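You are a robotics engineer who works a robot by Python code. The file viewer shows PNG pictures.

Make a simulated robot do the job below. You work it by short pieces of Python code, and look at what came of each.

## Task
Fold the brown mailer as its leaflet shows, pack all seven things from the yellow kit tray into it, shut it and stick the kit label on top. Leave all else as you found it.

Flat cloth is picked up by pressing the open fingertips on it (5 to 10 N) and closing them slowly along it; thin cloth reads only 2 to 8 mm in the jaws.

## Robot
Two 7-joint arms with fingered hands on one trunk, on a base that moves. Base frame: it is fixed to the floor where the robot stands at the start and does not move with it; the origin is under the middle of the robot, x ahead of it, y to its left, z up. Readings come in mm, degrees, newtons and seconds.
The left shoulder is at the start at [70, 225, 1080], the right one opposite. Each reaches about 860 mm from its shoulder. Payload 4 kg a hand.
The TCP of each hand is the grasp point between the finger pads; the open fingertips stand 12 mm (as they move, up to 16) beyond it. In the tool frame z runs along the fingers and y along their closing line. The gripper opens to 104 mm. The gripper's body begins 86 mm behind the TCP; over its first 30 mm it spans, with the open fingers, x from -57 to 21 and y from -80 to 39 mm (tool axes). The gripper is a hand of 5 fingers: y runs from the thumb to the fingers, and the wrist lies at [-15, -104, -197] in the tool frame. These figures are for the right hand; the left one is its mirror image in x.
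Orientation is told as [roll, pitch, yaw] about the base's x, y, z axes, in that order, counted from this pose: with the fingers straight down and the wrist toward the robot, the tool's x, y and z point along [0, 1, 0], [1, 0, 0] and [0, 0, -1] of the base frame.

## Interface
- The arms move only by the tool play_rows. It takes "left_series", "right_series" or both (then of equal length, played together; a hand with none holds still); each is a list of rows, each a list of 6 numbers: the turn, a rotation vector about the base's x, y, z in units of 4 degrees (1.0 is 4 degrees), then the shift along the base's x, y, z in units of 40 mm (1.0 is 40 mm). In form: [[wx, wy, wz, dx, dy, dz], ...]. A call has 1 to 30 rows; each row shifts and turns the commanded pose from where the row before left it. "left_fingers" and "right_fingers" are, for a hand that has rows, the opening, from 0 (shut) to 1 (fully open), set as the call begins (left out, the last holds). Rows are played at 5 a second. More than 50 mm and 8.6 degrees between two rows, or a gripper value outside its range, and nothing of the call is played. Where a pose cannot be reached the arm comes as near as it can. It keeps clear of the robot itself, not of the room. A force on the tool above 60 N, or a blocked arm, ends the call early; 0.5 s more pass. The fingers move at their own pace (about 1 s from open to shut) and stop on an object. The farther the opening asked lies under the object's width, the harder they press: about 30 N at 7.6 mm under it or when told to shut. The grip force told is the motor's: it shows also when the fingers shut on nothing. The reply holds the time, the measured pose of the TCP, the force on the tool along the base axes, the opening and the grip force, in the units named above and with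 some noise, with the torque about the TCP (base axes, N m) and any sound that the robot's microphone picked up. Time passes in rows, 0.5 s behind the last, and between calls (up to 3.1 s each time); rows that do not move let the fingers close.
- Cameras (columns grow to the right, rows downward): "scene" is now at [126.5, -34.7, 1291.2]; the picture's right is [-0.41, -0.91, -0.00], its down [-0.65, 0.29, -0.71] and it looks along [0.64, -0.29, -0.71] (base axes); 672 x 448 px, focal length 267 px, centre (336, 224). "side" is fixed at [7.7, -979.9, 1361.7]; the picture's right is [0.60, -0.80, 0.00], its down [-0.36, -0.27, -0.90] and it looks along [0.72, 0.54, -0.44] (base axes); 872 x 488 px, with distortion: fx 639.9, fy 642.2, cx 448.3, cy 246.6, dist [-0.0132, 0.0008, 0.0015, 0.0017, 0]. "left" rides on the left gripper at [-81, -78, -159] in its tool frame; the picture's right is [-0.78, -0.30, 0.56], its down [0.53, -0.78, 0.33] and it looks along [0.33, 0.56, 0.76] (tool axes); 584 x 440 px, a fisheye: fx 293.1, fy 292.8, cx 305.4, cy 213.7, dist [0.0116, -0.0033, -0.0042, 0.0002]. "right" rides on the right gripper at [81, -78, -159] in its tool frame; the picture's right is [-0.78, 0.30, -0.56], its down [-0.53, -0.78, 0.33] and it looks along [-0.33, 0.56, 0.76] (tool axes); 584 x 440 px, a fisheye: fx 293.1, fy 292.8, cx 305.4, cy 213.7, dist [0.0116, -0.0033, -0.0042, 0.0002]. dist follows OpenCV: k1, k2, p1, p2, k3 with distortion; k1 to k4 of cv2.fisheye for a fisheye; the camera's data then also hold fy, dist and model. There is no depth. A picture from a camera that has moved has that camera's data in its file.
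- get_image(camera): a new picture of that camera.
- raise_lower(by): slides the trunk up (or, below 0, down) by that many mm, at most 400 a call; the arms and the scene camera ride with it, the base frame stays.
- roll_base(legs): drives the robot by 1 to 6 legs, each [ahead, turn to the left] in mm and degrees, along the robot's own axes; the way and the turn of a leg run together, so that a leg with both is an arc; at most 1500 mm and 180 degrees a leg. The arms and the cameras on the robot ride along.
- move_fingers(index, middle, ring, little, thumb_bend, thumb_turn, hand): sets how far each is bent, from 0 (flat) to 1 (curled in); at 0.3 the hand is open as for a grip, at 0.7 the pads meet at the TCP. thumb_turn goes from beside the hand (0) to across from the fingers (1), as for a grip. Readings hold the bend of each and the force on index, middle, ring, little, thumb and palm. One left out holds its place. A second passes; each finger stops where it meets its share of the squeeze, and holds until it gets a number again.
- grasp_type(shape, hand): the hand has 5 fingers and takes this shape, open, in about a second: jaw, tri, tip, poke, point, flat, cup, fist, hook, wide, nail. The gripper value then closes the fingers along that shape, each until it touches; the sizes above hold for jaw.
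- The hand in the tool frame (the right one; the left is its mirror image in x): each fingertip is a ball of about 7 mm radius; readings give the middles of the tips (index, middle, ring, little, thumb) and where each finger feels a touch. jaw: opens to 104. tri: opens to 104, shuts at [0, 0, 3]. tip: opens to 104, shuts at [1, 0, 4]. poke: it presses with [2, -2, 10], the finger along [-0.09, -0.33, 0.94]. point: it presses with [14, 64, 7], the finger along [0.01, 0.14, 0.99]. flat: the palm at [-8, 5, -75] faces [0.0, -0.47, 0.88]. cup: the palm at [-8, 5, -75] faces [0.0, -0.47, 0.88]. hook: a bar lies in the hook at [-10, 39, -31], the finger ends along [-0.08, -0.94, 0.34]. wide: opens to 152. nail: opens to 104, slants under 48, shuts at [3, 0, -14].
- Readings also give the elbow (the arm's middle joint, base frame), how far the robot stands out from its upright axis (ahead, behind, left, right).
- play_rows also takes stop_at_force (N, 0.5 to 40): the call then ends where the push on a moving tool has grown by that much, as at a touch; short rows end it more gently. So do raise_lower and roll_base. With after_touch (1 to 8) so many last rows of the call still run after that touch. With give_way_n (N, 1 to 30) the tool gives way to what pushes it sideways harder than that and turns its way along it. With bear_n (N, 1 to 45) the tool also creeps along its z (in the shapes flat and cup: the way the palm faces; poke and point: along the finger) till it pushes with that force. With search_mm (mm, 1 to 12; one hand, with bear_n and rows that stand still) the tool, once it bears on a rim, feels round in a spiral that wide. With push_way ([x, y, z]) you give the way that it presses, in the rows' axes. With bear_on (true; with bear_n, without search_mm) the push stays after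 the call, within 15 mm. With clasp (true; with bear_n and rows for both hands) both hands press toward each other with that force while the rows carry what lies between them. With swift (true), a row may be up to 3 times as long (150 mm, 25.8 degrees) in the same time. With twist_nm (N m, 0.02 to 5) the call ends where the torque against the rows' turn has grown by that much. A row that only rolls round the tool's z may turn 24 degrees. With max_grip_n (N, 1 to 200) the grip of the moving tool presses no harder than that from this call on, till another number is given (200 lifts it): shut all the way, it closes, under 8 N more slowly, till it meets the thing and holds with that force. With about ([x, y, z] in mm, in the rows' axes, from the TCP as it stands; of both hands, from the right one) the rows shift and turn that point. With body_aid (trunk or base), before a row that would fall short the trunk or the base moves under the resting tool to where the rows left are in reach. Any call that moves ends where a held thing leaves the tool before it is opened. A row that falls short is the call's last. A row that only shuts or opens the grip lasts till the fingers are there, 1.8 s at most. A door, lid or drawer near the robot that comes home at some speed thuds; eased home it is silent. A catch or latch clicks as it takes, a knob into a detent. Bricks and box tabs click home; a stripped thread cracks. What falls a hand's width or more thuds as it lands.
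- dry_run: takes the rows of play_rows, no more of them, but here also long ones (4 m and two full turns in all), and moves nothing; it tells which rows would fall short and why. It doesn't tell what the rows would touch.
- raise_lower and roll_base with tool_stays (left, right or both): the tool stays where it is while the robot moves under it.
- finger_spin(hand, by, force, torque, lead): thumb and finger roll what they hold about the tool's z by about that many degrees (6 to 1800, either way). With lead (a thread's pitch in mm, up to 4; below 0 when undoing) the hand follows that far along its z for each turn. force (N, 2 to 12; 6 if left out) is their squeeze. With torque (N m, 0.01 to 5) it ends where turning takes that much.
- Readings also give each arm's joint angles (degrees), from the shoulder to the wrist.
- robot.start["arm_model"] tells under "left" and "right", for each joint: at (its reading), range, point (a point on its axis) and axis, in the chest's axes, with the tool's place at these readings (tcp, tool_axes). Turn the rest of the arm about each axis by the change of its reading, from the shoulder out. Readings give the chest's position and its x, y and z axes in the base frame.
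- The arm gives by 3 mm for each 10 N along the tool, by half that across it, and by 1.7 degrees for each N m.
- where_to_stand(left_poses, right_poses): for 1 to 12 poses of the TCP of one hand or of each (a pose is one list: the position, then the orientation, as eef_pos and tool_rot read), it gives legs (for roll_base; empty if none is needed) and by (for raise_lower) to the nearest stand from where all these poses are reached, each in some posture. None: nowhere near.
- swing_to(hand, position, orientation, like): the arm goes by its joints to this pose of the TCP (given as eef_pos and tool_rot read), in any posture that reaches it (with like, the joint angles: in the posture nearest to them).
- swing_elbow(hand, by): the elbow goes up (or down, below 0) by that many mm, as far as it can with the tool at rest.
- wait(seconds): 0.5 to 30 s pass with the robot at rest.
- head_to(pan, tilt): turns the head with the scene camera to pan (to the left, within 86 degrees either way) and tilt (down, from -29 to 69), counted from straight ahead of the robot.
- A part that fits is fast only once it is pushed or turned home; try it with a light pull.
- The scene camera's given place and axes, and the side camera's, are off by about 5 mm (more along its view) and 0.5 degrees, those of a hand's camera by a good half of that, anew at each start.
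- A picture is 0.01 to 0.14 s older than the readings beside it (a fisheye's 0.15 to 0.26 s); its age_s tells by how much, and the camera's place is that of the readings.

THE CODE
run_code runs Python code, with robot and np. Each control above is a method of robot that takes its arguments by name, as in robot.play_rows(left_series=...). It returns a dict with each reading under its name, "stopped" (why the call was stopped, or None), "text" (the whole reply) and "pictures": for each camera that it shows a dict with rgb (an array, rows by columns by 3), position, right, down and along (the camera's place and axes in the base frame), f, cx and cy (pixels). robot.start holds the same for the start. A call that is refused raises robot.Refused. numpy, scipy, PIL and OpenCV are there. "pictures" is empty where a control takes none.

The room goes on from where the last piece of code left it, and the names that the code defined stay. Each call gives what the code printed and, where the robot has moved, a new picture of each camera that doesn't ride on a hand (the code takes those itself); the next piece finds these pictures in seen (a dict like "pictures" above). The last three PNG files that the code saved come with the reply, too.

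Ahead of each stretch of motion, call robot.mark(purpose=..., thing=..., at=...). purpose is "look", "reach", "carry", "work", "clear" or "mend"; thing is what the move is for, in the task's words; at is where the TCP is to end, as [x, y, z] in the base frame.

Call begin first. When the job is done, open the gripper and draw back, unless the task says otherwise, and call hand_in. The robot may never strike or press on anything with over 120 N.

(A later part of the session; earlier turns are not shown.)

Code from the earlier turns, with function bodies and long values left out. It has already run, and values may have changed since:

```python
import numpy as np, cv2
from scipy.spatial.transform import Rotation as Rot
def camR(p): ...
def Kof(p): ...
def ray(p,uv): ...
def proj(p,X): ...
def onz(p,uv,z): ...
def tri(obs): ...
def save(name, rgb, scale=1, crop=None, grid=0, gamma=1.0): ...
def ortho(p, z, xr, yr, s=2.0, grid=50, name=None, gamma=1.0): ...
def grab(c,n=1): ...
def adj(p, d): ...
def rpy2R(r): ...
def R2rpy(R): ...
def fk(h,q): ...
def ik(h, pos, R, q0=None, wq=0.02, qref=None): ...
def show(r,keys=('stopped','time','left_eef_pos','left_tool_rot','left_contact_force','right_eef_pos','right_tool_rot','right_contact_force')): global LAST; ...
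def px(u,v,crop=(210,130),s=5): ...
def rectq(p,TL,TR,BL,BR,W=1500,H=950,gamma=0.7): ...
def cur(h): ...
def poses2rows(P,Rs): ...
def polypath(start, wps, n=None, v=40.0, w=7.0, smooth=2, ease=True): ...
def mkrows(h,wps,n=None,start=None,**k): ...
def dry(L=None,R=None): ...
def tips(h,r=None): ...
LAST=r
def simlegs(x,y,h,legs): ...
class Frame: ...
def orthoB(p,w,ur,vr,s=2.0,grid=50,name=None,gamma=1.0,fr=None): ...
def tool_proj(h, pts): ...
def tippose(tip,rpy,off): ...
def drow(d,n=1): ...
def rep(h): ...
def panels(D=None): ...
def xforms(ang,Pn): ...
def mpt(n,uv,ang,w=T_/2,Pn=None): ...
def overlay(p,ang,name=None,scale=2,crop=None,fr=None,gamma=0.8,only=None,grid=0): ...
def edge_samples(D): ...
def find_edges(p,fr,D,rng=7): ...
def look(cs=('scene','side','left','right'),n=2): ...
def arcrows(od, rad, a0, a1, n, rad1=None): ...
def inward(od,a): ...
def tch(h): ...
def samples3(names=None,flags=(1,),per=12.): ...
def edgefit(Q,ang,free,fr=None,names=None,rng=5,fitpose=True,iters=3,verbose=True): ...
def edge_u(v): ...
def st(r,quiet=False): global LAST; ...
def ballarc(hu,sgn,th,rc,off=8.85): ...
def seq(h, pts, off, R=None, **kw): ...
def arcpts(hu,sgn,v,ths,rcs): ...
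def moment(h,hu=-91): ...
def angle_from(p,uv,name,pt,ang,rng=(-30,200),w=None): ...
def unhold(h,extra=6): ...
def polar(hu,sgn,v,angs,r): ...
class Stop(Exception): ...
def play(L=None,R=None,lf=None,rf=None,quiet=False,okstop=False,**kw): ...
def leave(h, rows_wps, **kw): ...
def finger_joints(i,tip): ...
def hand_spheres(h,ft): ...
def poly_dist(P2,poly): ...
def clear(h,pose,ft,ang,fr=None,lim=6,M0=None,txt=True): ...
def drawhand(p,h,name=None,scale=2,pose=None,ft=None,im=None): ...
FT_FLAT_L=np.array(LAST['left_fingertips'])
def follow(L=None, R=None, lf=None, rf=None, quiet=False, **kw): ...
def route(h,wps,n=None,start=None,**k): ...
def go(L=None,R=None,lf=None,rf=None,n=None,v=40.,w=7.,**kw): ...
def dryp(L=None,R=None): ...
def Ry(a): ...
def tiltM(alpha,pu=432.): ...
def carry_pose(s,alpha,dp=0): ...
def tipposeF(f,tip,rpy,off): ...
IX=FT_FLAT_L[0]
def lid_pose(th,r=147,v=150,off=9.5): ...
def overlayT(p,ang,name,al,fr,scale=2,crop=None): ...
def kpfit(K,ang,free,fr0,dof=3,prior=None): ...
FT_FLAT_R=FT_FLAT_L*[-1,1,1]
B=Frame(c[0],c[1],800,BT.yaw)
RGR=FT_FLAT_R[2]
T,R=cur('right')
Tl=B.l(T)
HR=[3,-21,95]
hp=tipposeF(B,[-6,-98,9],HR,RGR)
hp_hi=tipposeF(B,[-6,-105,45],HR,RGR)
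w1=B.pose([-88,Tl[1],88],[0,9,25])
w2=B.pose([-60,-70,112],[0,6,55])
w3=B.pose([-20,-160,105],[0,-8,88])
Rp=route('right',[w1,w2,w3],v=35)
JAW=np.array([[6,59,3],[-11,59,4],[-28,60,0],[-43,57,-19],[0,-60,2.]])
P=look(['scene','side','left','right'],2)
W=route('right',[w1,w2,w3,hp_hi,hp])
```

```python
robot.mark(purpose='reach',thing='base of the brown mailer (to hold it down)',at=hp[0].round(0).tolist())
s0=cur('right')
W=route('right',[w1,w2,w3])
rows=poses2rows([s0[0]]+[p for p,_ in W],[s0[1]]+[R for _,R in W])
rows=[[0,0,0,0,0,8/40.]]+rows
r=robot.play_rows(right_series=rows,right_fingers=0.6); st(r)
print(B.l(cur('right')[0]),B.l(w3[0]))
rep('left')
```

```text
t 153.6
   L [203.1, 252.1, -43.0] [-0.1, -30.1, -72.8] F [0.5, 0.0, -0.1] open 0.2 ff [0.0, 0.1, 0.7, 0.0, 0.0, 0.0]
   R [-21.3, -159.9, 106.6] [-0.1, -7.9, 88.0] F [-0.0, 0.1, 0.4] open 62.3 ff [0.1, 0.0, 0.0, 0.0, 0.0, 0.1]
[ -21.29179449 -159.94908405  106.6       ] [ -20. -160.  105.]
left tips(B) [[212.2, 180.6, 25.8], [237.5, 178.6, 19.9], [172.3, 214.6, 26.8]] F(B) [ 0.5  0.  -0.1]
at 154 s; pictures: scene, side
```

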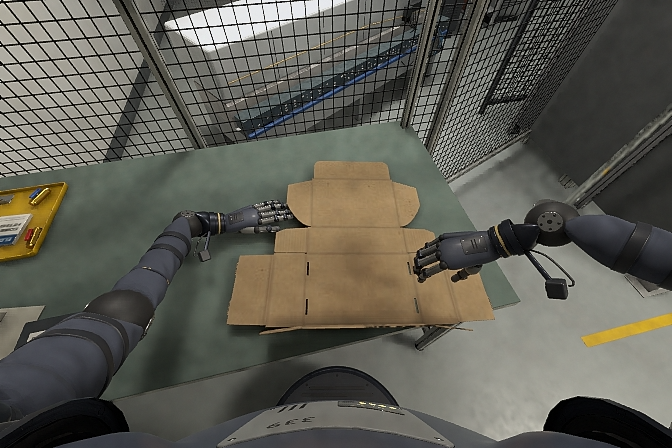

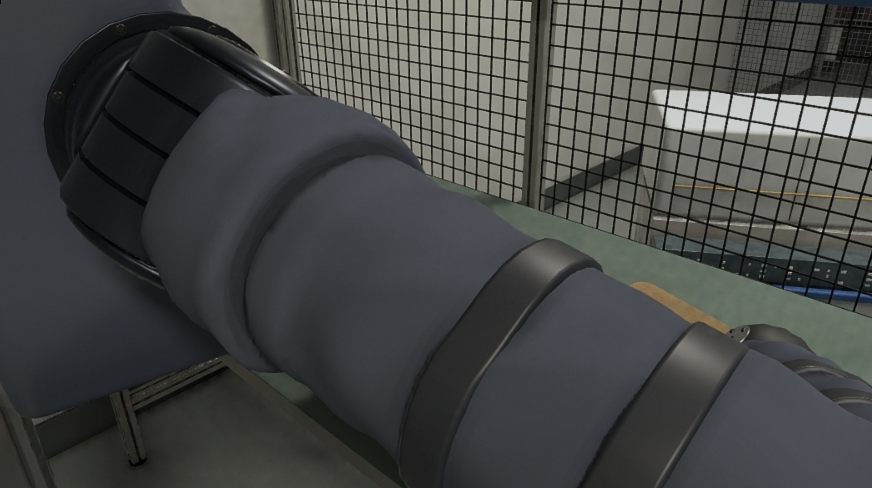

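```python
P=look(['scene','left','right'],2)
overlay(P['scene'],dict(front=73),'a.png',4,(210,140,520,350))
save('b.png',P['left']['rgb'],3,(120,30,480,260),gamma=.7)
overlay(P['right'],dict(front=73),'c.png',2)
print(LAST['left_touch'],LAST['left_fingertips'])
print(B.l(tips('left')).round(1))
```

```text
[None, None, [29.3, 102.1, -30.5], None, None] [[-12.5, 96.0, -23.9], [11.1, 101.1, -14.1], [31.4, 97.1, -24.4], [54.8, 76.0, -35.9], [-40.6, 58.1, -46.9]]
[[212.2 180.6  25.8]
 [237.5 178.6  19.9]
 [254.4 192.9  26.8]
 [269.7 222.7  26.1]
 [172.3 214.6  26.8]]
at 154 s; pictures: a.png, b.png, c.png
```

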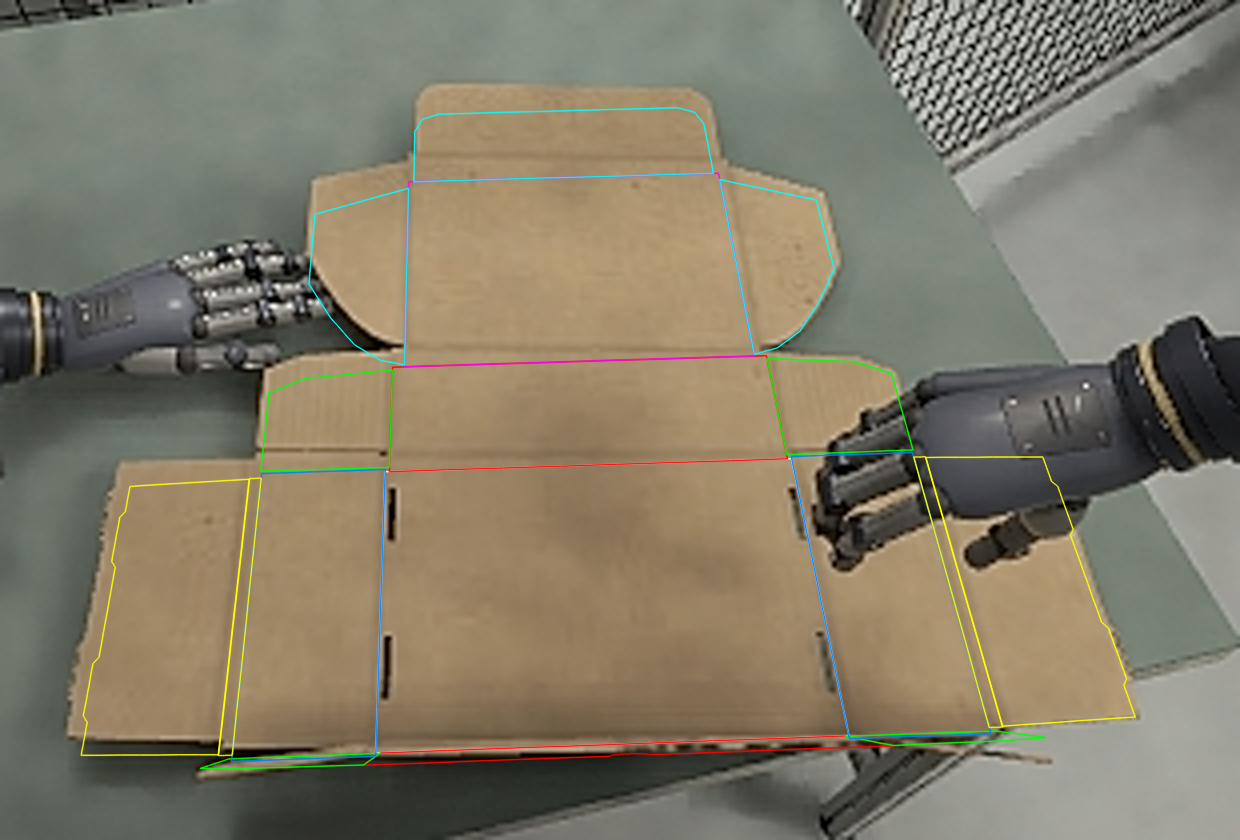

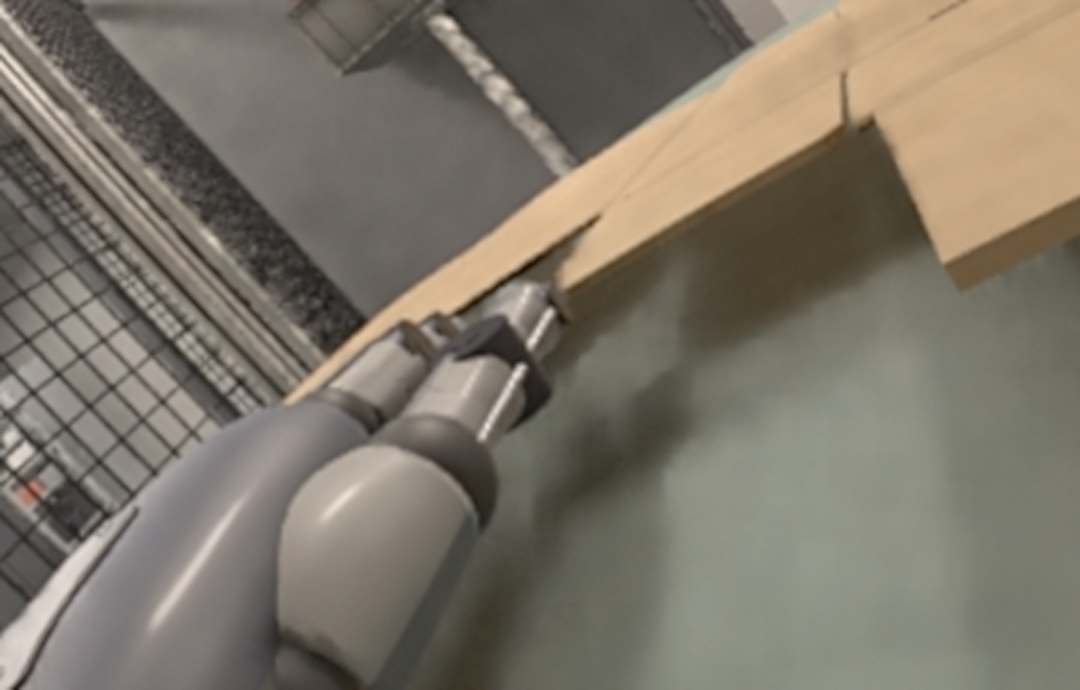

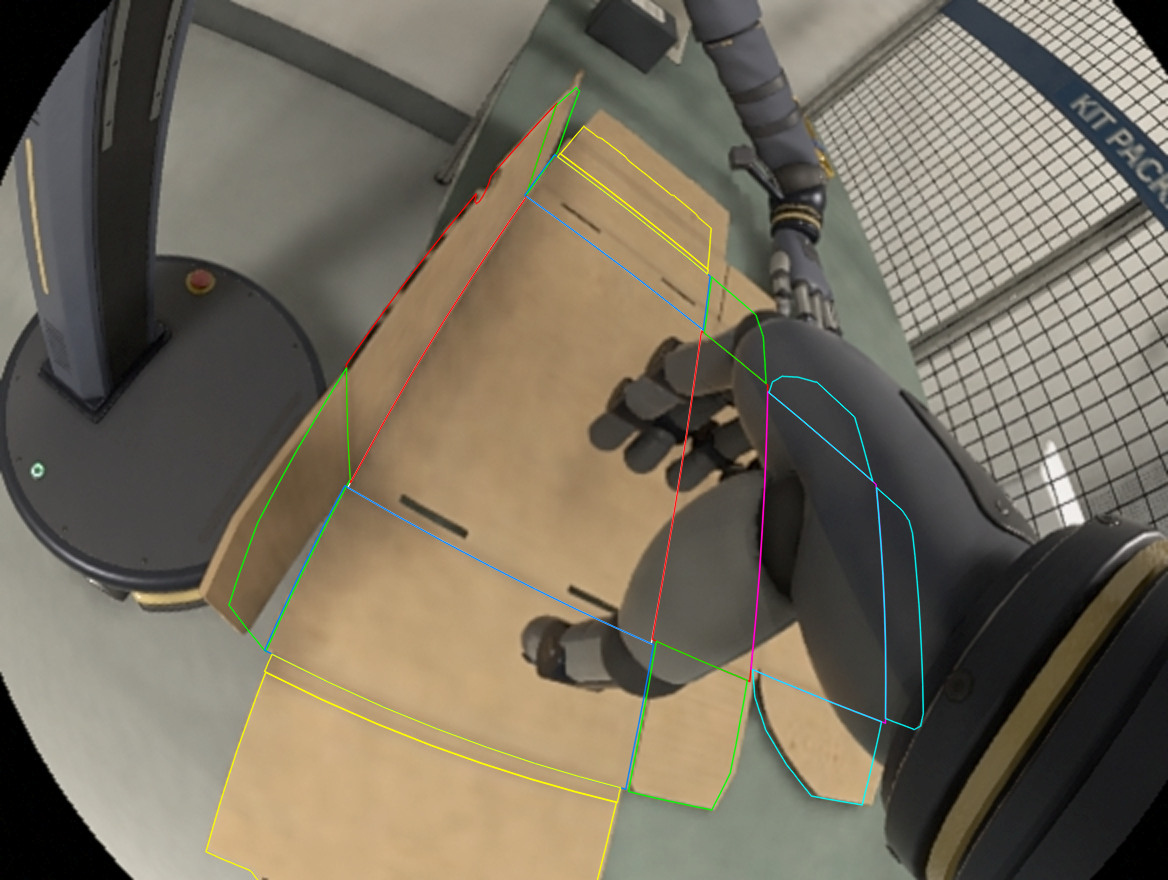

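```python
print(np.round(FT_FLAT_L,1).tolist(),IX)
def lidp(th,r=140,v=152,off=9.0,rpy=(0,-30,-76),roll=0):
    a=np.radians(th); d=np.array([np.cos(a),0,np.sin(a)]); nrm=np.array([np.sin(a),0,-np.cos(a)])
    tip=np.array([91.3,v,1.3])+r*d+off*nrm
    Rm=Rot.from_rotvec(B.rot([0,0,0])@np.array([1.,0,0])*0).as_matrix()
    R=B.rot(list(rpy))
    vax=B.w([0,1,0])-B.w([0,0,0])
    R=Rot.from_rotvec(vax*np.radians(roll)).as_matrix()@R
    return (B.w(tip)-R@np.array(IX),R)
print(np.round(R2rpy(B.rot([0,-30,-76])),1))
for th in [15,25,40,60,80,100,120,140,150,156]:
    roll=np.interp(th,[0,100,156],[0,0,22])
    p=lidp(th,roll=roll)
    wr=p[0]+p[1]@np.array([15,-104,-197]); sh=np.array(LAST['chest position'])+np.array(LAST['chest axes']).T@np.array([70,225,0])
    print(th,'wrist dist',np.linalg.norm(wr-sh).round(0),B.l(wr).round(0),clear('left',p,FT_FLAT_L,dict(front=73,back=th-4,lid=8,wingL=6),lim=5))
```

```text
[[-12.6, 96.3, -25.0], [10.6, 105.6, -19.1], [32.9, 97.3, -24.3], [53.9, 75.7, -35.7], [-52.3, 49.8, -47.5]] [-12.6  96.3 -25. ]
[  0.  -30.  -92.6]
15 wrist dist 632.0 [193. 410.  78.] index-wingL:-7.5, middle-wingL:2.6, thumb-earBL:4.9
25 wrist dist 613.0 [186. 410. 101.] index-wingL:-7.8, middle-wingL:4.9
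40 wrist dist 580.0 [168. 410. 133.] index-wingL:-7.4
60 wrist dist 533.0 [133. 410. 167.] index-wingL:-6.8
80 wrist dist 487.0 [ 88. 410. 186.] index-wingL:-4.1
100 wrist dist 447.0 [ 40. 410. 190.] index-wingL:-0.1
120 wrist dist 424.0 [  0. 410. 180.] index-wingL:1.1
140 wrist dist 421.0 [-32. 410. 155.] thumb-wingL:-3.2, index-wingL:1.1
150 wrist dist 427.0 [-43. 410. 137.] thumb-wingL:-4.6, index-wingL:1.2, middle-wingL:3.0
156 wrist dist 434.0 [-48. 410. 125.] little-earBL:-2.3, middle-wingL:-0.7, index-wingL:1.2, ring-wingL:2.1, thumb-wingL:2.7
at 154 s; pictures: none, as the robot has not moved
```

```python
robot.mark(purpose='reach',thing='base of the brown mailer (to hold it down)',at=hp[0].round(0).tolist())
st(robot.grasp_type(shape='flat',hand='right'),True)
st(robot.raise_lower(by=-25,tool_stays='left'))
rep('left')
hp_mid=(hp[0]+np.array([0,0,14.]),hp[1])
W=route('right',[hp_hi,hp_mid])
print(dryp(R=W))
for p in W: print(B.l(p[0]).round(0),clear('right',p,FT_FLAT_R,dict(front=72,earFR=-6),lim=8))
```

```text
t 155.7
   L [203.5, 252.3, -43.3] [-0.2, -30.0, -72.9] F [0.1, -0.6, -1.9] open 0.2 ff [0.0, 0.1, 0.6, 0.0, 0.1, 0.0]
   R [-20.2, -161.0, 82.1] [-0.1, -7.8, 88.1] F [-0.7, -0.5, 0.2] open 95.9 ff [0.0, 0.0, 0.0, 0.1, 0.0, 0.0]
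left tips(B) [[212.6, 180.6, 25.4], [237.4, 177.7, 20.5], [172.7, 214.8, 26.5]] F(B) [ 0.1 -0.6 -1.9]
every row is in reach
[ -22. -166.   68.] 
[ -26. -175.   39.] 
[ -30. -184.   10.] 
[ -33. -188.  -18.] 
[ -33. -183.  -33.]
at 156 s; pictures: scene, side
```

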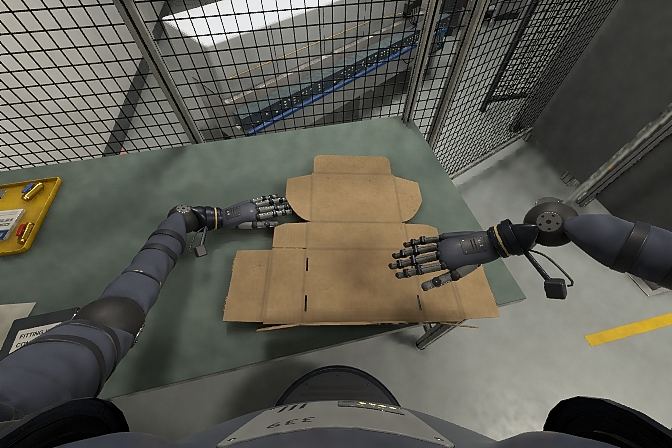

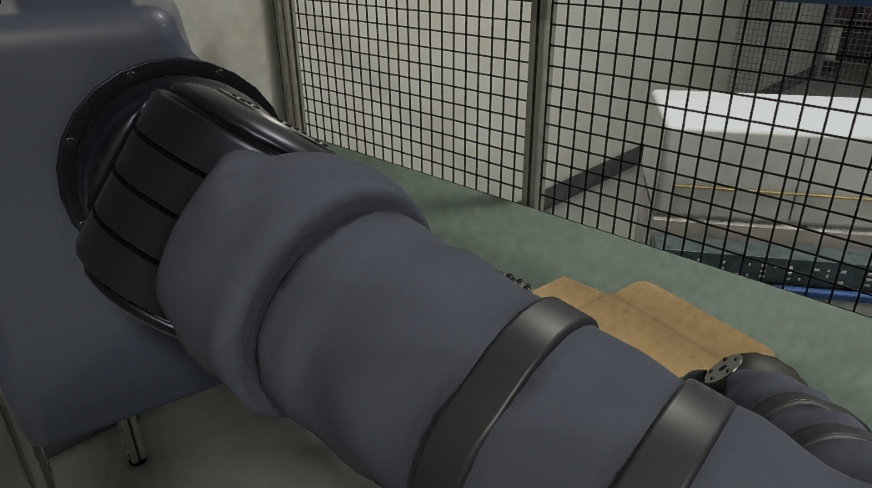

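```python
hp_mid=(hp[0]+np.array([0,0,9.]),hp[1])
follow(R=route('right',[hp_hi,hp_mid]))
r=robot.play_rows(right_series=[[0.]*6]*6,bear_n=22,push_way=[0,0,-1],bear_on=True); st(r)
print(B.l(tips('right')).round(1)); print(B.l(tips('left')).round(1)); print(LAST['left_touch'])
P=look(['scene','left','right'],2)
overlay(P['scene'],dict(front=72,back=9),'a.png',4,(210,140,520,350))
save('b.png',P['left']['rgb'],3,(120,30,480,260),gamma=.7)
```

```text
t 157.3
   L [203.4, 252.2, -43.5] [-0.2, -30.0, -72.9] F [-0.2, -0.5, -0.8] open 0.2 ff [0.1, 0.1, 0.6, 0.0, 0.0, 0.0]
   R [-32.7, -181.8, -40.1] [3.0, -21.2, 94.9] F [1.1, -0.2, 0.2] open 95.9 ff [0.0, 0.0, 0.0, 0.0, 0.0, 0.0]
t 159.2
   L [202.1, 254.2, -43.2] [-0.1, -29.9, -73.0] F [-0.9, 1.1, -2.1] open 0.2 ff [0.0, 2.3, 0.0, 0.0, 0.0, 0.0]
   R [-31.6, -180.3, -56.2] [2.2, -23.8, 95.0] F [-0.2, -0.6, 14.9] open 0.0 ff [2.8, 4.9, 4.1, 2.7, 0.0, 0.1]
[[ -48.8 -102.9    8.4]
 [ -27.7  -89.3    8.6]
 [  -4.5  -96.5    6.8]
 [  19.5 -119.3    8. ]
 [ -73.8 -151.1   12. ]]
[[211.  182.4  25.4]
 [235.  180.1  26.7]
 [255.3 194.   26.7]
 [268.6 224.3  25.7]
 [171.2 216.6  26.5]]
[None, [9.1, 106.4, -31.2], None, None, None]
at 159 s; pictures: scene, side, a.png, b.png
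```

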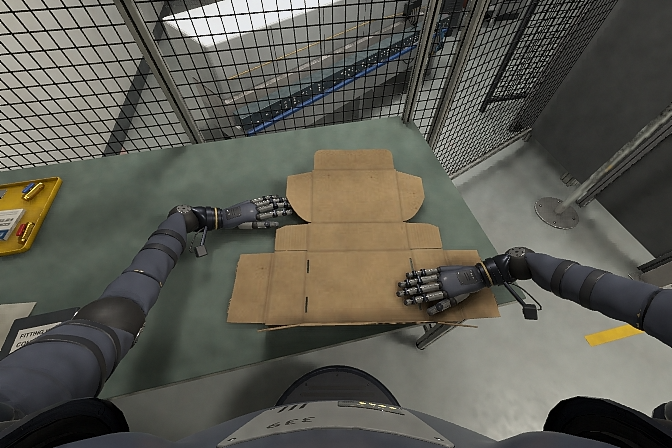

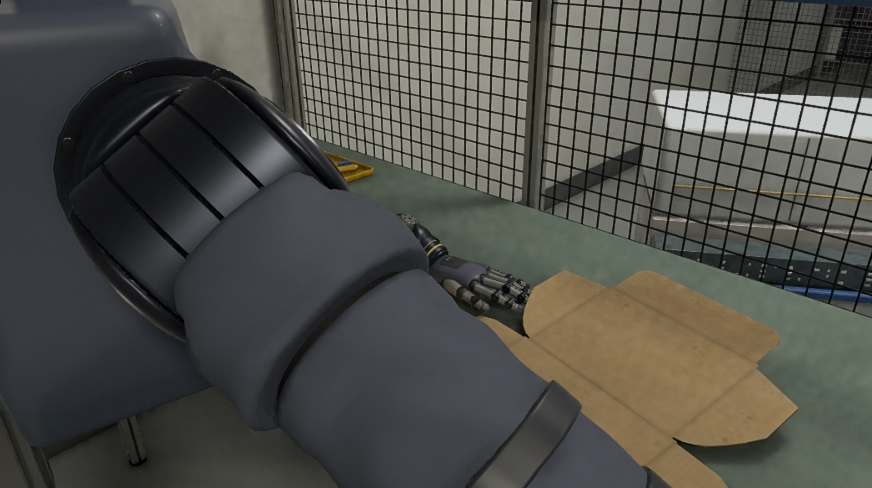

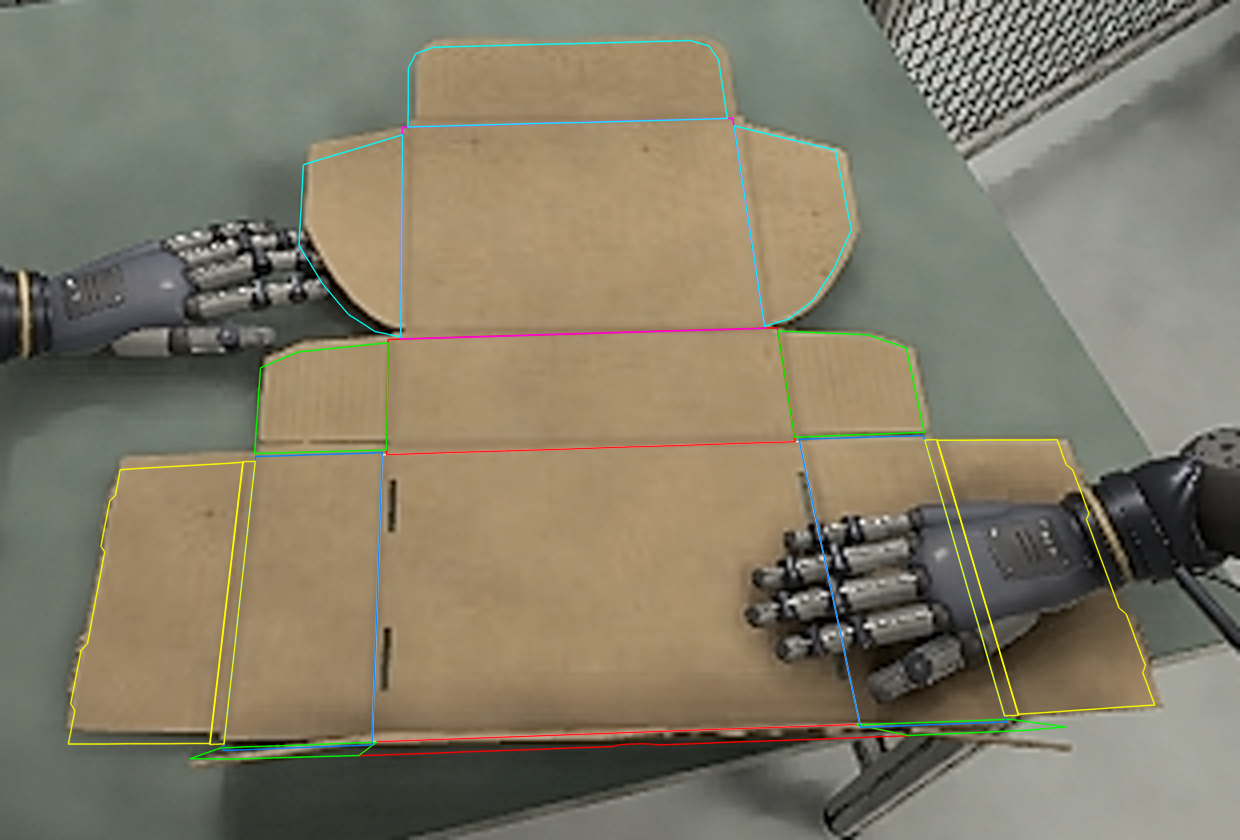

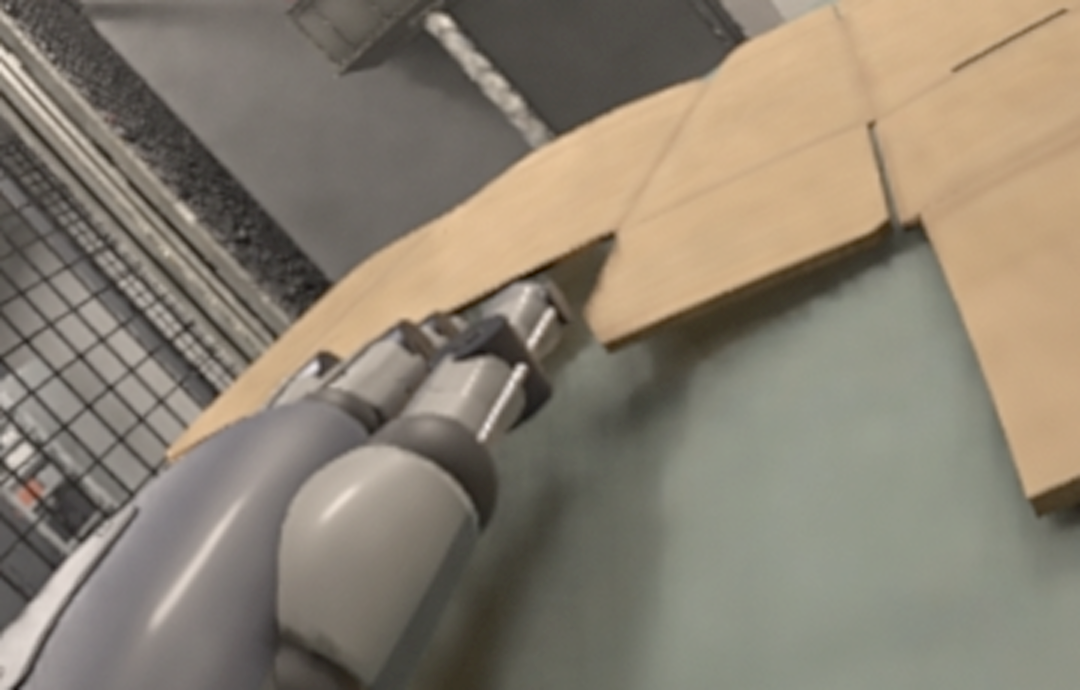

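```python
print(LAST['text'][LAST['text'].find('right_eef'):][:420])
print(LAST['left_fingertips'])
fr,ang=edgefit({'scene':P['scene'],'right':P['right']},dict(front=72,back=8,lid=3),['back','lid'],names=[n for n in panels() if n not in('front','earFL','earFR')],rng=4)
print(B.o,B.yaw)
def lidpath(ths):
    out=[]
    for th in ths:
        out.append(lidp(th,v=np.interp(th,[15,60,110],[150,152,160]),rpy=(0,-30,np.interp(th,[15,110],[-75,-92])),roll=np.interp(th,[110,156],[0,12])))
    return out
ths=[14,20,28,37,46,55,64,73,82,91,100,109,118,127,135,142,148,153,156]
LP=lidpath(ths)
W=route('left',[LP[0]],n=3)+LP[1:]
print(dryp(L=W))
for th,p in zip(ths,LP): print(th,clear('left',p,FT_FLAT_L,dict(front=73,back=th-4,lid=8,wingL=6),lim=4))
```

```text
right_eef_pos: [432.7, -827.8, 743.8]
right_tool_rot: [2.2, -23.8, 78.4]
right_contact_force: [-0.4, -0.5, 14.9]
right_mean force: [-0.53, -1.41, 8.03]
right_still pressing with: 22
right_torque: [1.15, -0.59, -0.05]
right_opening: 0.0
right_grasp_force: 0.1
right_shape: flat
right_bend: [0.0, 0.0, 0.0, 0.0, 0.7, 0.0]
right_finger forces: [2.8, 4.9, 4.1, 2.7, 0.0, 0.1]
right_fingertips: [[11.4, 98.0, -27.0], [-10.9, 
[[-12.5, 96.0, -23.9], [9.8, 104.7, -20.5], [33.2, 98.2, -24.2], [54.8, 76.0, -35.9], [-40.6, 58.1, -46.9]]
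pose [ 517.1 -664.6  -17.6] {'back': np.float64(10.8), 'lid': np.float64(-1.9)} n [91, 21] rms 0.89
[ 514.5 -664.   800. ] -16.6
every row is in reach
14 index-wingL:-7.9, middle-wingL:1.7, thumb-earBL:3.6
20 index-wingL:-7.9, middle-wingL:3.2
28 index-wingL:-7.4
37 index-wingL:-6.7
46 index-wingL:-5.7
55 index-wingL:-3.7
64 index-wingL:-1.1
73 index-wingL:0.4
82 index-wingL:1.2
91 index-wingL:1.4
100 index-wingL:1.6
109 index-wingL:1.8
118 index-wingL:1.9
127 index-wingL:1.9
135 index-wingL:2.0
142 index-wingL:2.0, thumb-wingL:3.5
148 index-wingL:2.0, thumb-wingL:2.6
153 index-wingL:2.0, thumb-wingL:3.2
156 index-wingL:2.0, middle-wingL:3.5
at 159 s; pictures: scene, side
```

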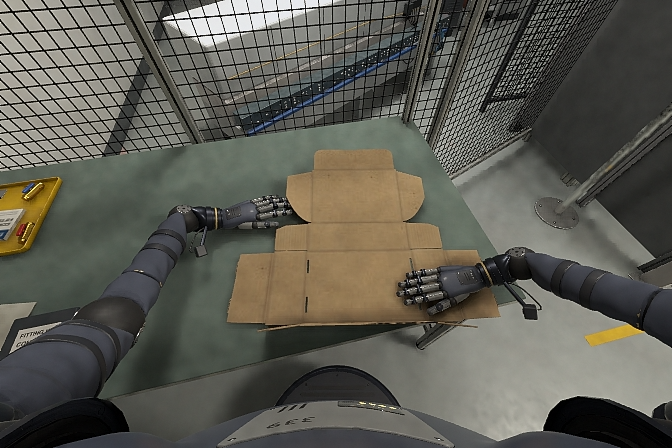

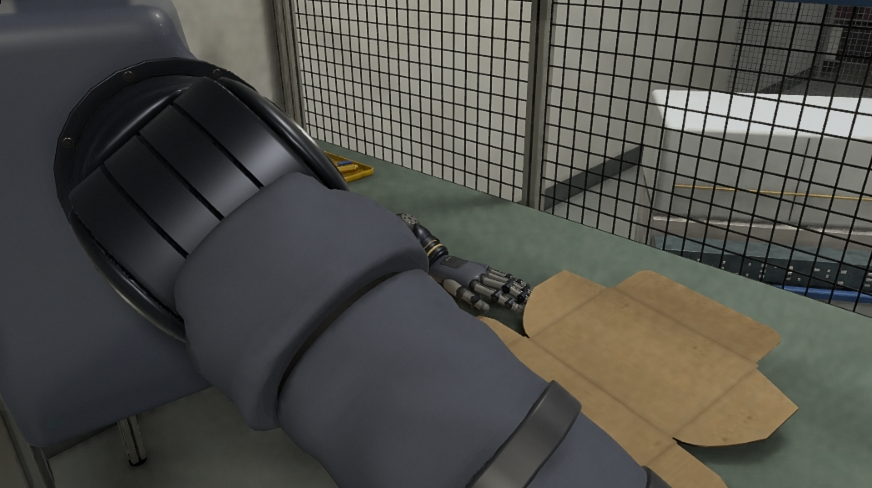

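```python
B.set(516.5,-664.5,800,-17.3)
print(B.o,B.yaw)
def lidpath(ths):
    return [lidp(th,v=np.interp(th,[15,60,110],[149,151,159]),rpy=(0,-30,np.interp(th,[14,60],[-77,-92])),roll=np.interp(th,[110,156],[0,12])) for th in ths]
LP=lidpath([13,17,23,30,38,47,56])
W=route('left',[LP[0]],n=4)+LP[1:]
print(dryp(L=W))
robot.mark(purpose='work',thing='back wall of the brown mailer',at=LP[-1][0].round(0).tolist())
follow(L=W)
rep('left');rep('right');print(LAST['left_touch'])
P=look(['scene','left'],2)
overlay(P['scene'],dict(front=72,back=54,lid=6,wingL=6),'a.png',3,(180,60,540,350))
save('b.png',P['left']['rgb'],2,gamma=.7)
```

```text
[ 516.5 -664.5  800. ] -17.3
every row is in reach
t 161.9
   L [190.4, 222.1, 41.4] [-0.2, -30.0, -90.2] F [0.7, 2.2, -2.6] open 0.2 ff [0.0, 3.7, 0.1, 0.0, 0.0, 0.1]
   R [-29.9, -179.3, -55.3] [1.9, -25.0, 95.7] F [0.1, -3.3, 20.8] open 0.0 ff [5.0, 8.3, 7.2, 0.0, 0.0, 0.1]
left tips(B) [[178.5, 150.1, 111.5], [201.9, 140.3, 104.1], [149.8, 195.4, 111.2]] F(B) [ 0.7  2.2 -2.6]
right tips(B) [[-49.2, -104.5, 6.8], [-27.3, -90.3, 7.4], [-72.7, -152.0, 13.4]] F(B) [ 0.1 -3.3 20.8]
[None, [8.4, 110.6, -14.0], None, None, None]
at 163 s; pictures: scene, side, a.png, b.png
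```

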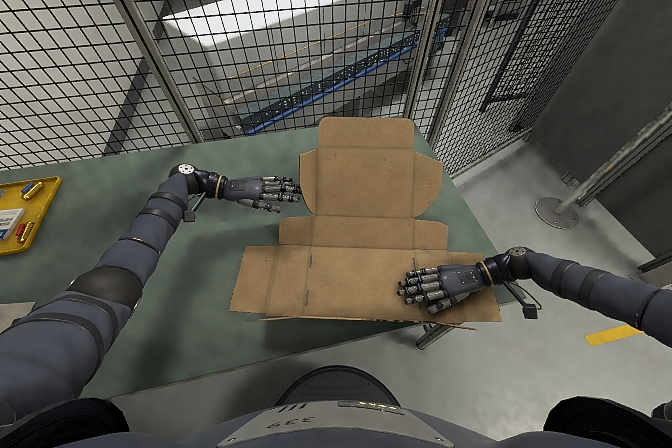

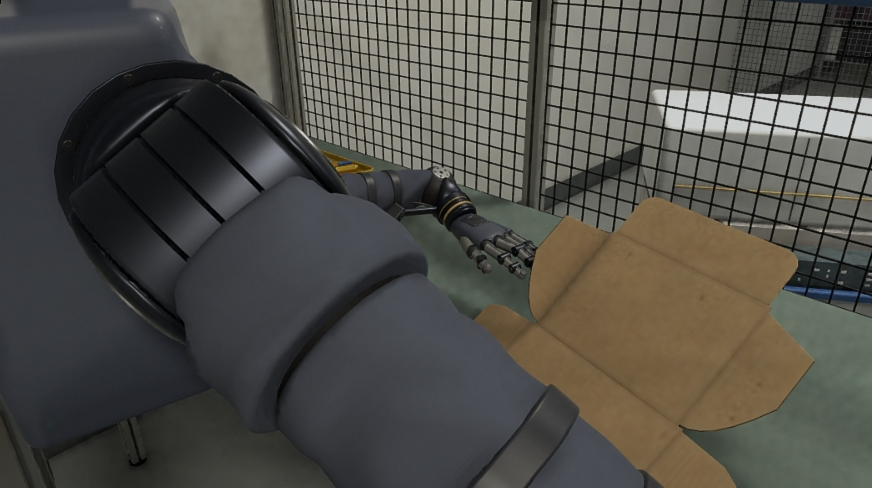

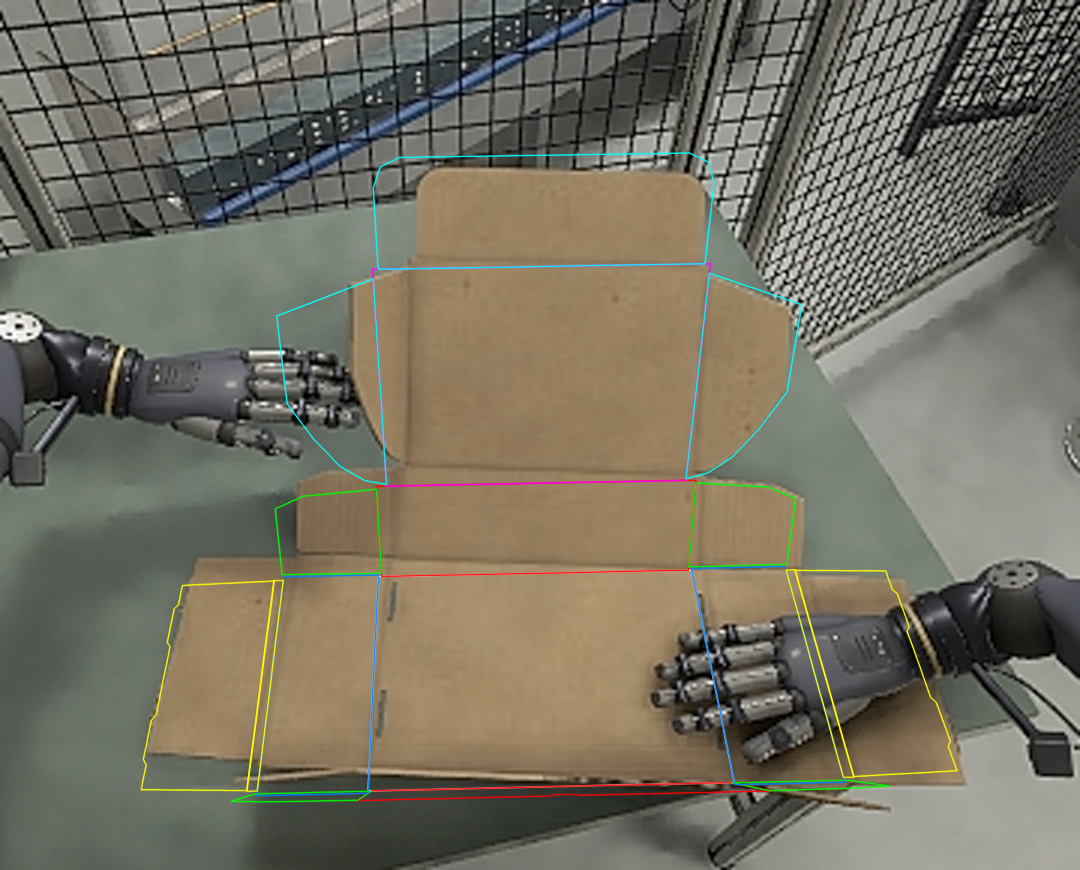

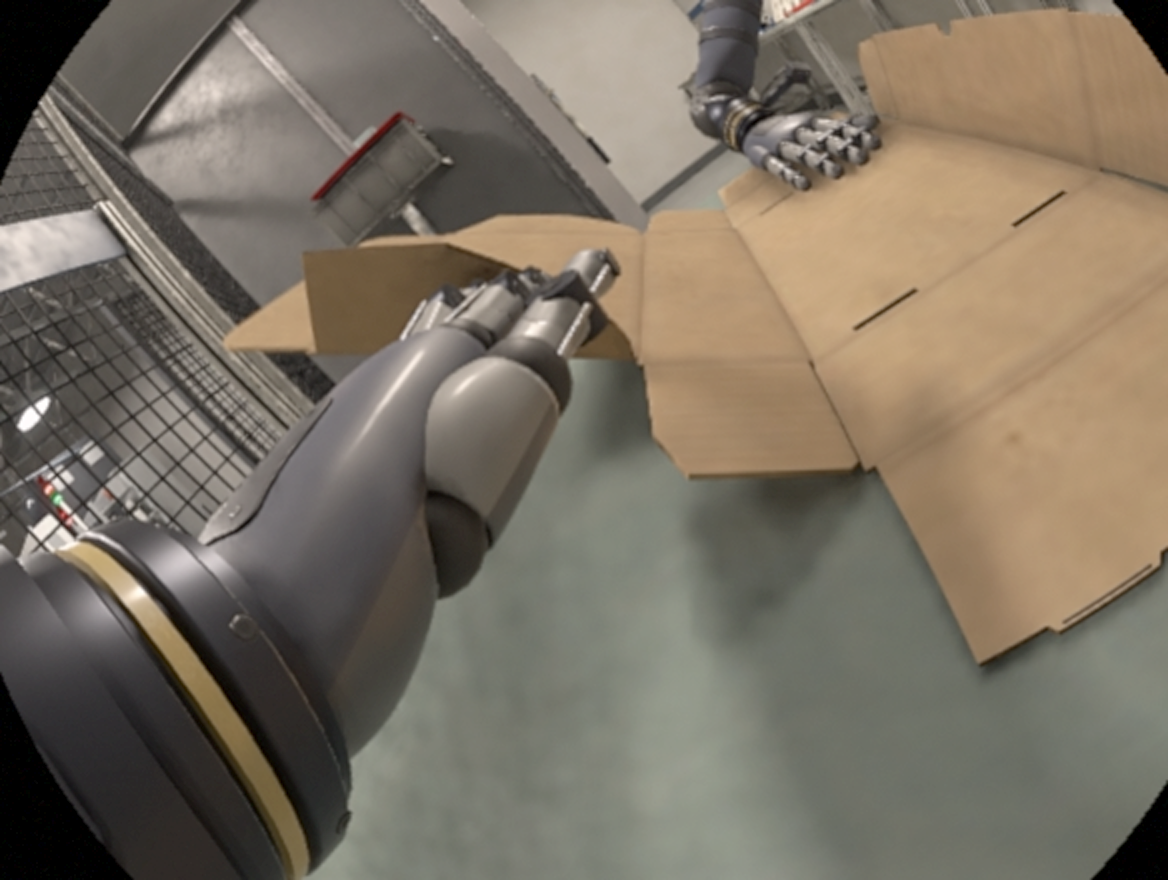

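```python
P=look(['scene','left','side','right'],2)
S=P['scene']
def pxs(x,y,crop,s): return (crop[0]+x/s-0.5,crop[1]+y/s-0.5)
c=(180,60)
K=[(S,'inL',(86.5,309.5),pxs(197,558,c,3)),(S,'inL',(-86.5,309.5),pxs(147,753,c,3)),(S,'inR',(86.5,-309.5),pxs(905,579,c,3)),(S,'inR',(-86.5,-309.5),pxs(965,784,c,3)),
   (S,'earBL',(95,222),pxs(297,553,c,3)),(S,'lid',(355,127),pxs(410,261,c,3)),(S,'lid',(355,-127),pxs(708,265,c,3)),(S,'wingL',(323,201),pxs(349,286,c,3)),(S,'lid',(175.5,127),pxs(404,465,c,3)),(S,'lid',(175.5,-127),pxs(692,478,c,3)),
   (P['left'],'wingL',(323,201),pxs(304,253,(0,0),2)),(P['left'],'earBL',(95,222),pxs(855,469,(0,0),2)),(P['left'],'inL',(86.5,309.5),pxs(981,662,(0,0),2)),(P['left'],'earBL',(157,222),pxs(690,477,(0,0),2))]
out=kpfit(K,dict(front=72,back=45,lid=5,wingL=60),['back','lid','wingL'],B)
print(out)
```

```text
pose [ 523.1 -672.8  800. ] -20.8 tilt [0. 0.] {'back': 33.2, 'lid': 9.1, 'wingL': 55.9} res [1.4 1.2 1.5 1.4 0.9 0.9 0.3 0.8 1.3 1.4 1.3 4.6 0.4 0.8]
(<Frame object at 0x7f6bb643bef0>, {'front': 72, 'back': np.float64(33.23882368381628), 'lid': np.float64(9.128654104855983), 'wingL': np.float64(55.9250399017465)})
at 163 s; pictures: none, as the robot has not moved
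```

```python
B.set(523.1,-672.8,800,-20.8)
print(B.l(tips('left')).round(1)); print(B.l(tips('right')).round(1))
A=dict(front=72,back=33,lid=9,wingL=56)
print(clear('left',cur('left'),LAST['left_fingertips'],A,lim=15))
M=xforms(A,panels())['wingL']
tc=cur('left')[0]+cur('left')[1]@np.array(LAST['left_touch'][1]); print('touch in wing coords',(np.linalg.inv(M)@np.r_[B.l(tc),1]).round(1))
print(LAST['left_fingertips'])
def shoulder(h): return np.array(LAST['chest position'])+np.array(LAST['chest axes']).T@np.array([70,225 if h=='left' else -225,0])
def wdist(h,p): return np.linalg.norm(p[0]+p[1]@np.array([15 if h=='left' else -15,-104,-197])-shoulder(h)).round(0)
def ipose(tip,rpy,off=IX): 
    R=B.rot(list(rpy)); return (B.w(tip)-R@np.array(off,float),R)
for tip,rpy in [([205,158,50],(0,-26,-84)),([215,152,16],(0,-24,-82)),([215,105,13],(0,-24,-82)),([215,105,13],(0,-24,-90))]:
    p=ipose(tip,rpy); print(tip,wdist('left',p),clear('left',p,FT_FLAT_L,dict(front=72,back=7,lid=3,wingL=25),lim=12))
```

```text
[[159.9 166.2 111.5]
 [183.9 157.8 104.1]
 [204.8 167.7 111.4]
 [224.9 194.  110.3]
 [128.5 209.6 111.2]]
[[ -51.8 -101.9    6.8]
 [ -30.9  -86.4    7.4]
 [  -7.3  -92.4    7.8]
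 [  20.2 -112.6    9.8]
 [ -72.4 -150.7   13.4]]
index-wingL:0.5, middle-wingL:1.3, ring-wingL:14.3
touch in wing coords [2.311e+02 1.678e+02 1.000e-01 1.000e+00]
[[-11.7, 97.4, -24.7], [11.8, 102.1, -13.5], [33.2, 98.2, -24.2], [54.8, 76.0, -35.9], [-40.6, 58.1, -46.9]]
[205, 158, 50] 638.0 ring-wingL:-9.3, little-wingL:-4.8, middle-wingL:-1.8, index-wingL:7.8
[215, 152, 16] 650.0 thumb-earBL:-2.0, index-wingL:2.7, middle-wingL:6.0, middle-table:7.1, ring-table:8.5, index-table:8.7, thumb-table:9.6, little-table:10.1, middle-lid:10.5, thenar-table:11.9
[215, 105, 13] 644.0 index-wingL:-9.6, index-lid:-8.6, middle-lid:-6.2, middle-wingL:-6.2, thumb-earBL:-5.3, ring-lid:-1.0, ring-wingL:-1.0, palm-wingL:2.6, middle-table:4.1, little-wingL:4.2, thumb-wingL:5.2, ring-table:5.5, index-table:5.7, thumb-back:6.1, thumb-table:6.6, little-table:7.1, thenar-table:8.9, little-lid:9.2
[215, 105, 13] 674.0 index-wingL:-10.3, index-lid:-8.3, middle-wingL:-6.0, middle-lid:-5.7, thumb-earBL:-3.4, ring-lid:-1.8, ring-wingL:-1.8, little-wingL:1.7, palm-wingL:1.8, middle-table:4.1, little-lid:4.8, thumb-wingL:4.8, ring-table:5.5, index-table:5.7, thumb-table:6.6, little-table:7.1, thenar-table:8.9, thumb-back:11.8
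at 163 s; pictures: none, as the robot has not moved
```

```python
print(wdist('right',cur('right')),wdist('left',cur('left')),LAST['right_elbow'],LAST['left_elbow'])
robot.mark(purpose='mend',thing='back wall of the brown mailer (fingers to go under the lid)',at=ipose([228,108,14],(0,-24,-80))[0].round(0).tolist())
st(robot.raise_lower(by=-50,tool_stays='both'))
st(robot.move_fingers(thumb_bend=0,thumb_turn=0,hand='left'))
print(LAST['left_fingertips'],LAST['left_bend'],LAST.get('right_still pressing with'))
print(B.l(tips('left')).round(1)); print(B.l(tips('right')).round(1))
```

```text
518.0 592.0 [185.6, -1019.4, 1082.0] [546.9, -232.5, 1012.1]
t 164.3
   L [166.9, 237.6, 43.7] [0.1, -30.1, -87.4] F [-0.4, 0.5, -0.2] open 0.2 ff [0.1, 0.0, 0.0, 0.1, 0.0, 0.0]
   R [-28.6, -175.3, -55.0] [2.1, -24.9, 99.0] F [1.4, -2.3, 20.8] open 96.3 ff [3.6, 8.9, 8.0, 0.4, 0.0, 0.0]
t 165.6
   L [166.9, 237.6, 43.2] [-0.0, -30.1, -87.4] F [-0.2, -0.2, 0.9] open 164.9 ff [0.0, 0.0, 0.0, 0.0, 0.1, 0.0]
   R [-28.3, -175.1, -55.0] [1.8, -24.9, 99.2] F [0.8, -1.2, 21.6] open 0.1 ff [3.7, 9.8, 7.9, 0.1, 0.1, 0.1]
[[-12.6, 96.1, -25.3], [10.6, 106.3, -19.4], [33.2, 98.2, -24.2], [54.8, 76.0, -35.9], [-107.5, -42.4, -86.2]] [0.0, 0.0, 0.0, 0.0, 0.11, 0.02] 22
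[[157.5 166.6 113.3]
 [181.2 155.9 113.3]
 [203.4 166.3 113.4]
 [223.8 192.3 112.4]
 [ 55.9 312.5  96.5]]
[[ -51.6  -99.9    7.1]
 [ -30.6  -85.8    7.4]
 [  -7.9  -92.3    7.5]
 [  19.1 -112.3    8.2]
 [ -72.7 -150.3   13.5]]
at 166 s; pictures: scene, side
```

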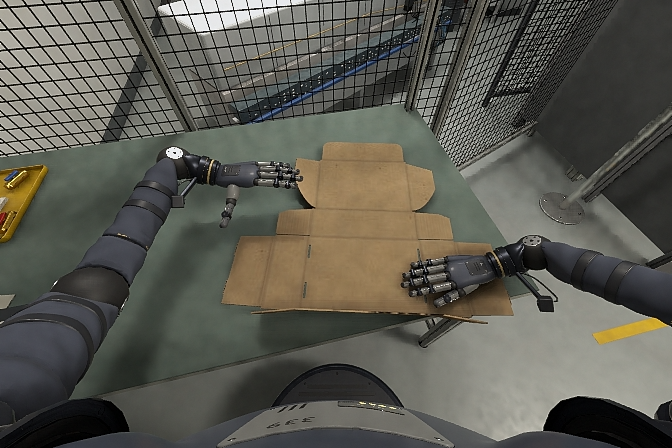

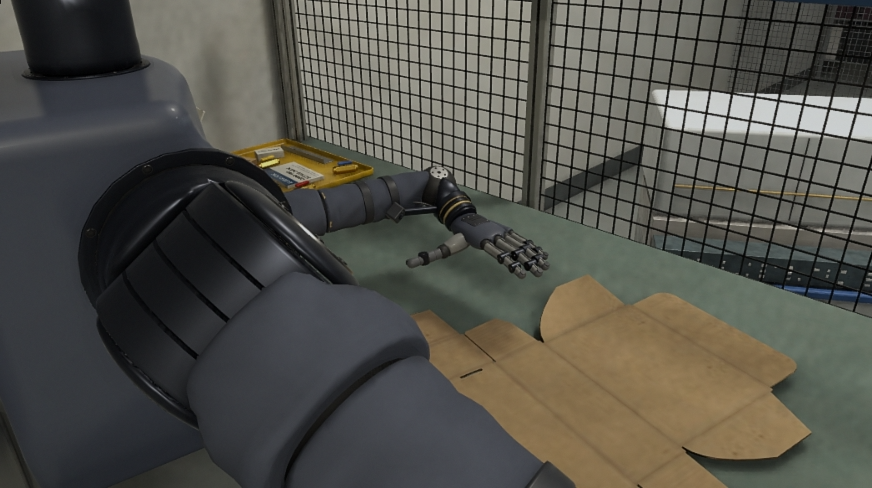

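```python
P=look(['scene','left','side','right'],2)
fr,ang=edgefit(P,dict(front=72,back=2,lid=0,wingL=30),['back','lid','wingL','tuck','wingR'],names=[n for n in panels() if n not in('front','earFL','earFR')],rng=5,iters=4)
overlay(P['side'],ang,'a.png',3,(400,240,872,488),fr=fr)
overlay(P['left'],ang,'b.png',2,fr=fr)
overlay(P['scene'],ang,'c.png',4,(210,130,520,340),fr=fr)
```

```text
pose [ 523.7 -672.   -20.9] {'back': np.float64(5.7), 'lid': np.float64(-3.3), 'wingL': np.float64(30.2), 'tuck': np.float64(1.5), 'wingR': np.float64(-0.4)} n [87, 11, 66, 19] rms 0.65
at 166 s; pictures: a.png, b.png, c.png
```

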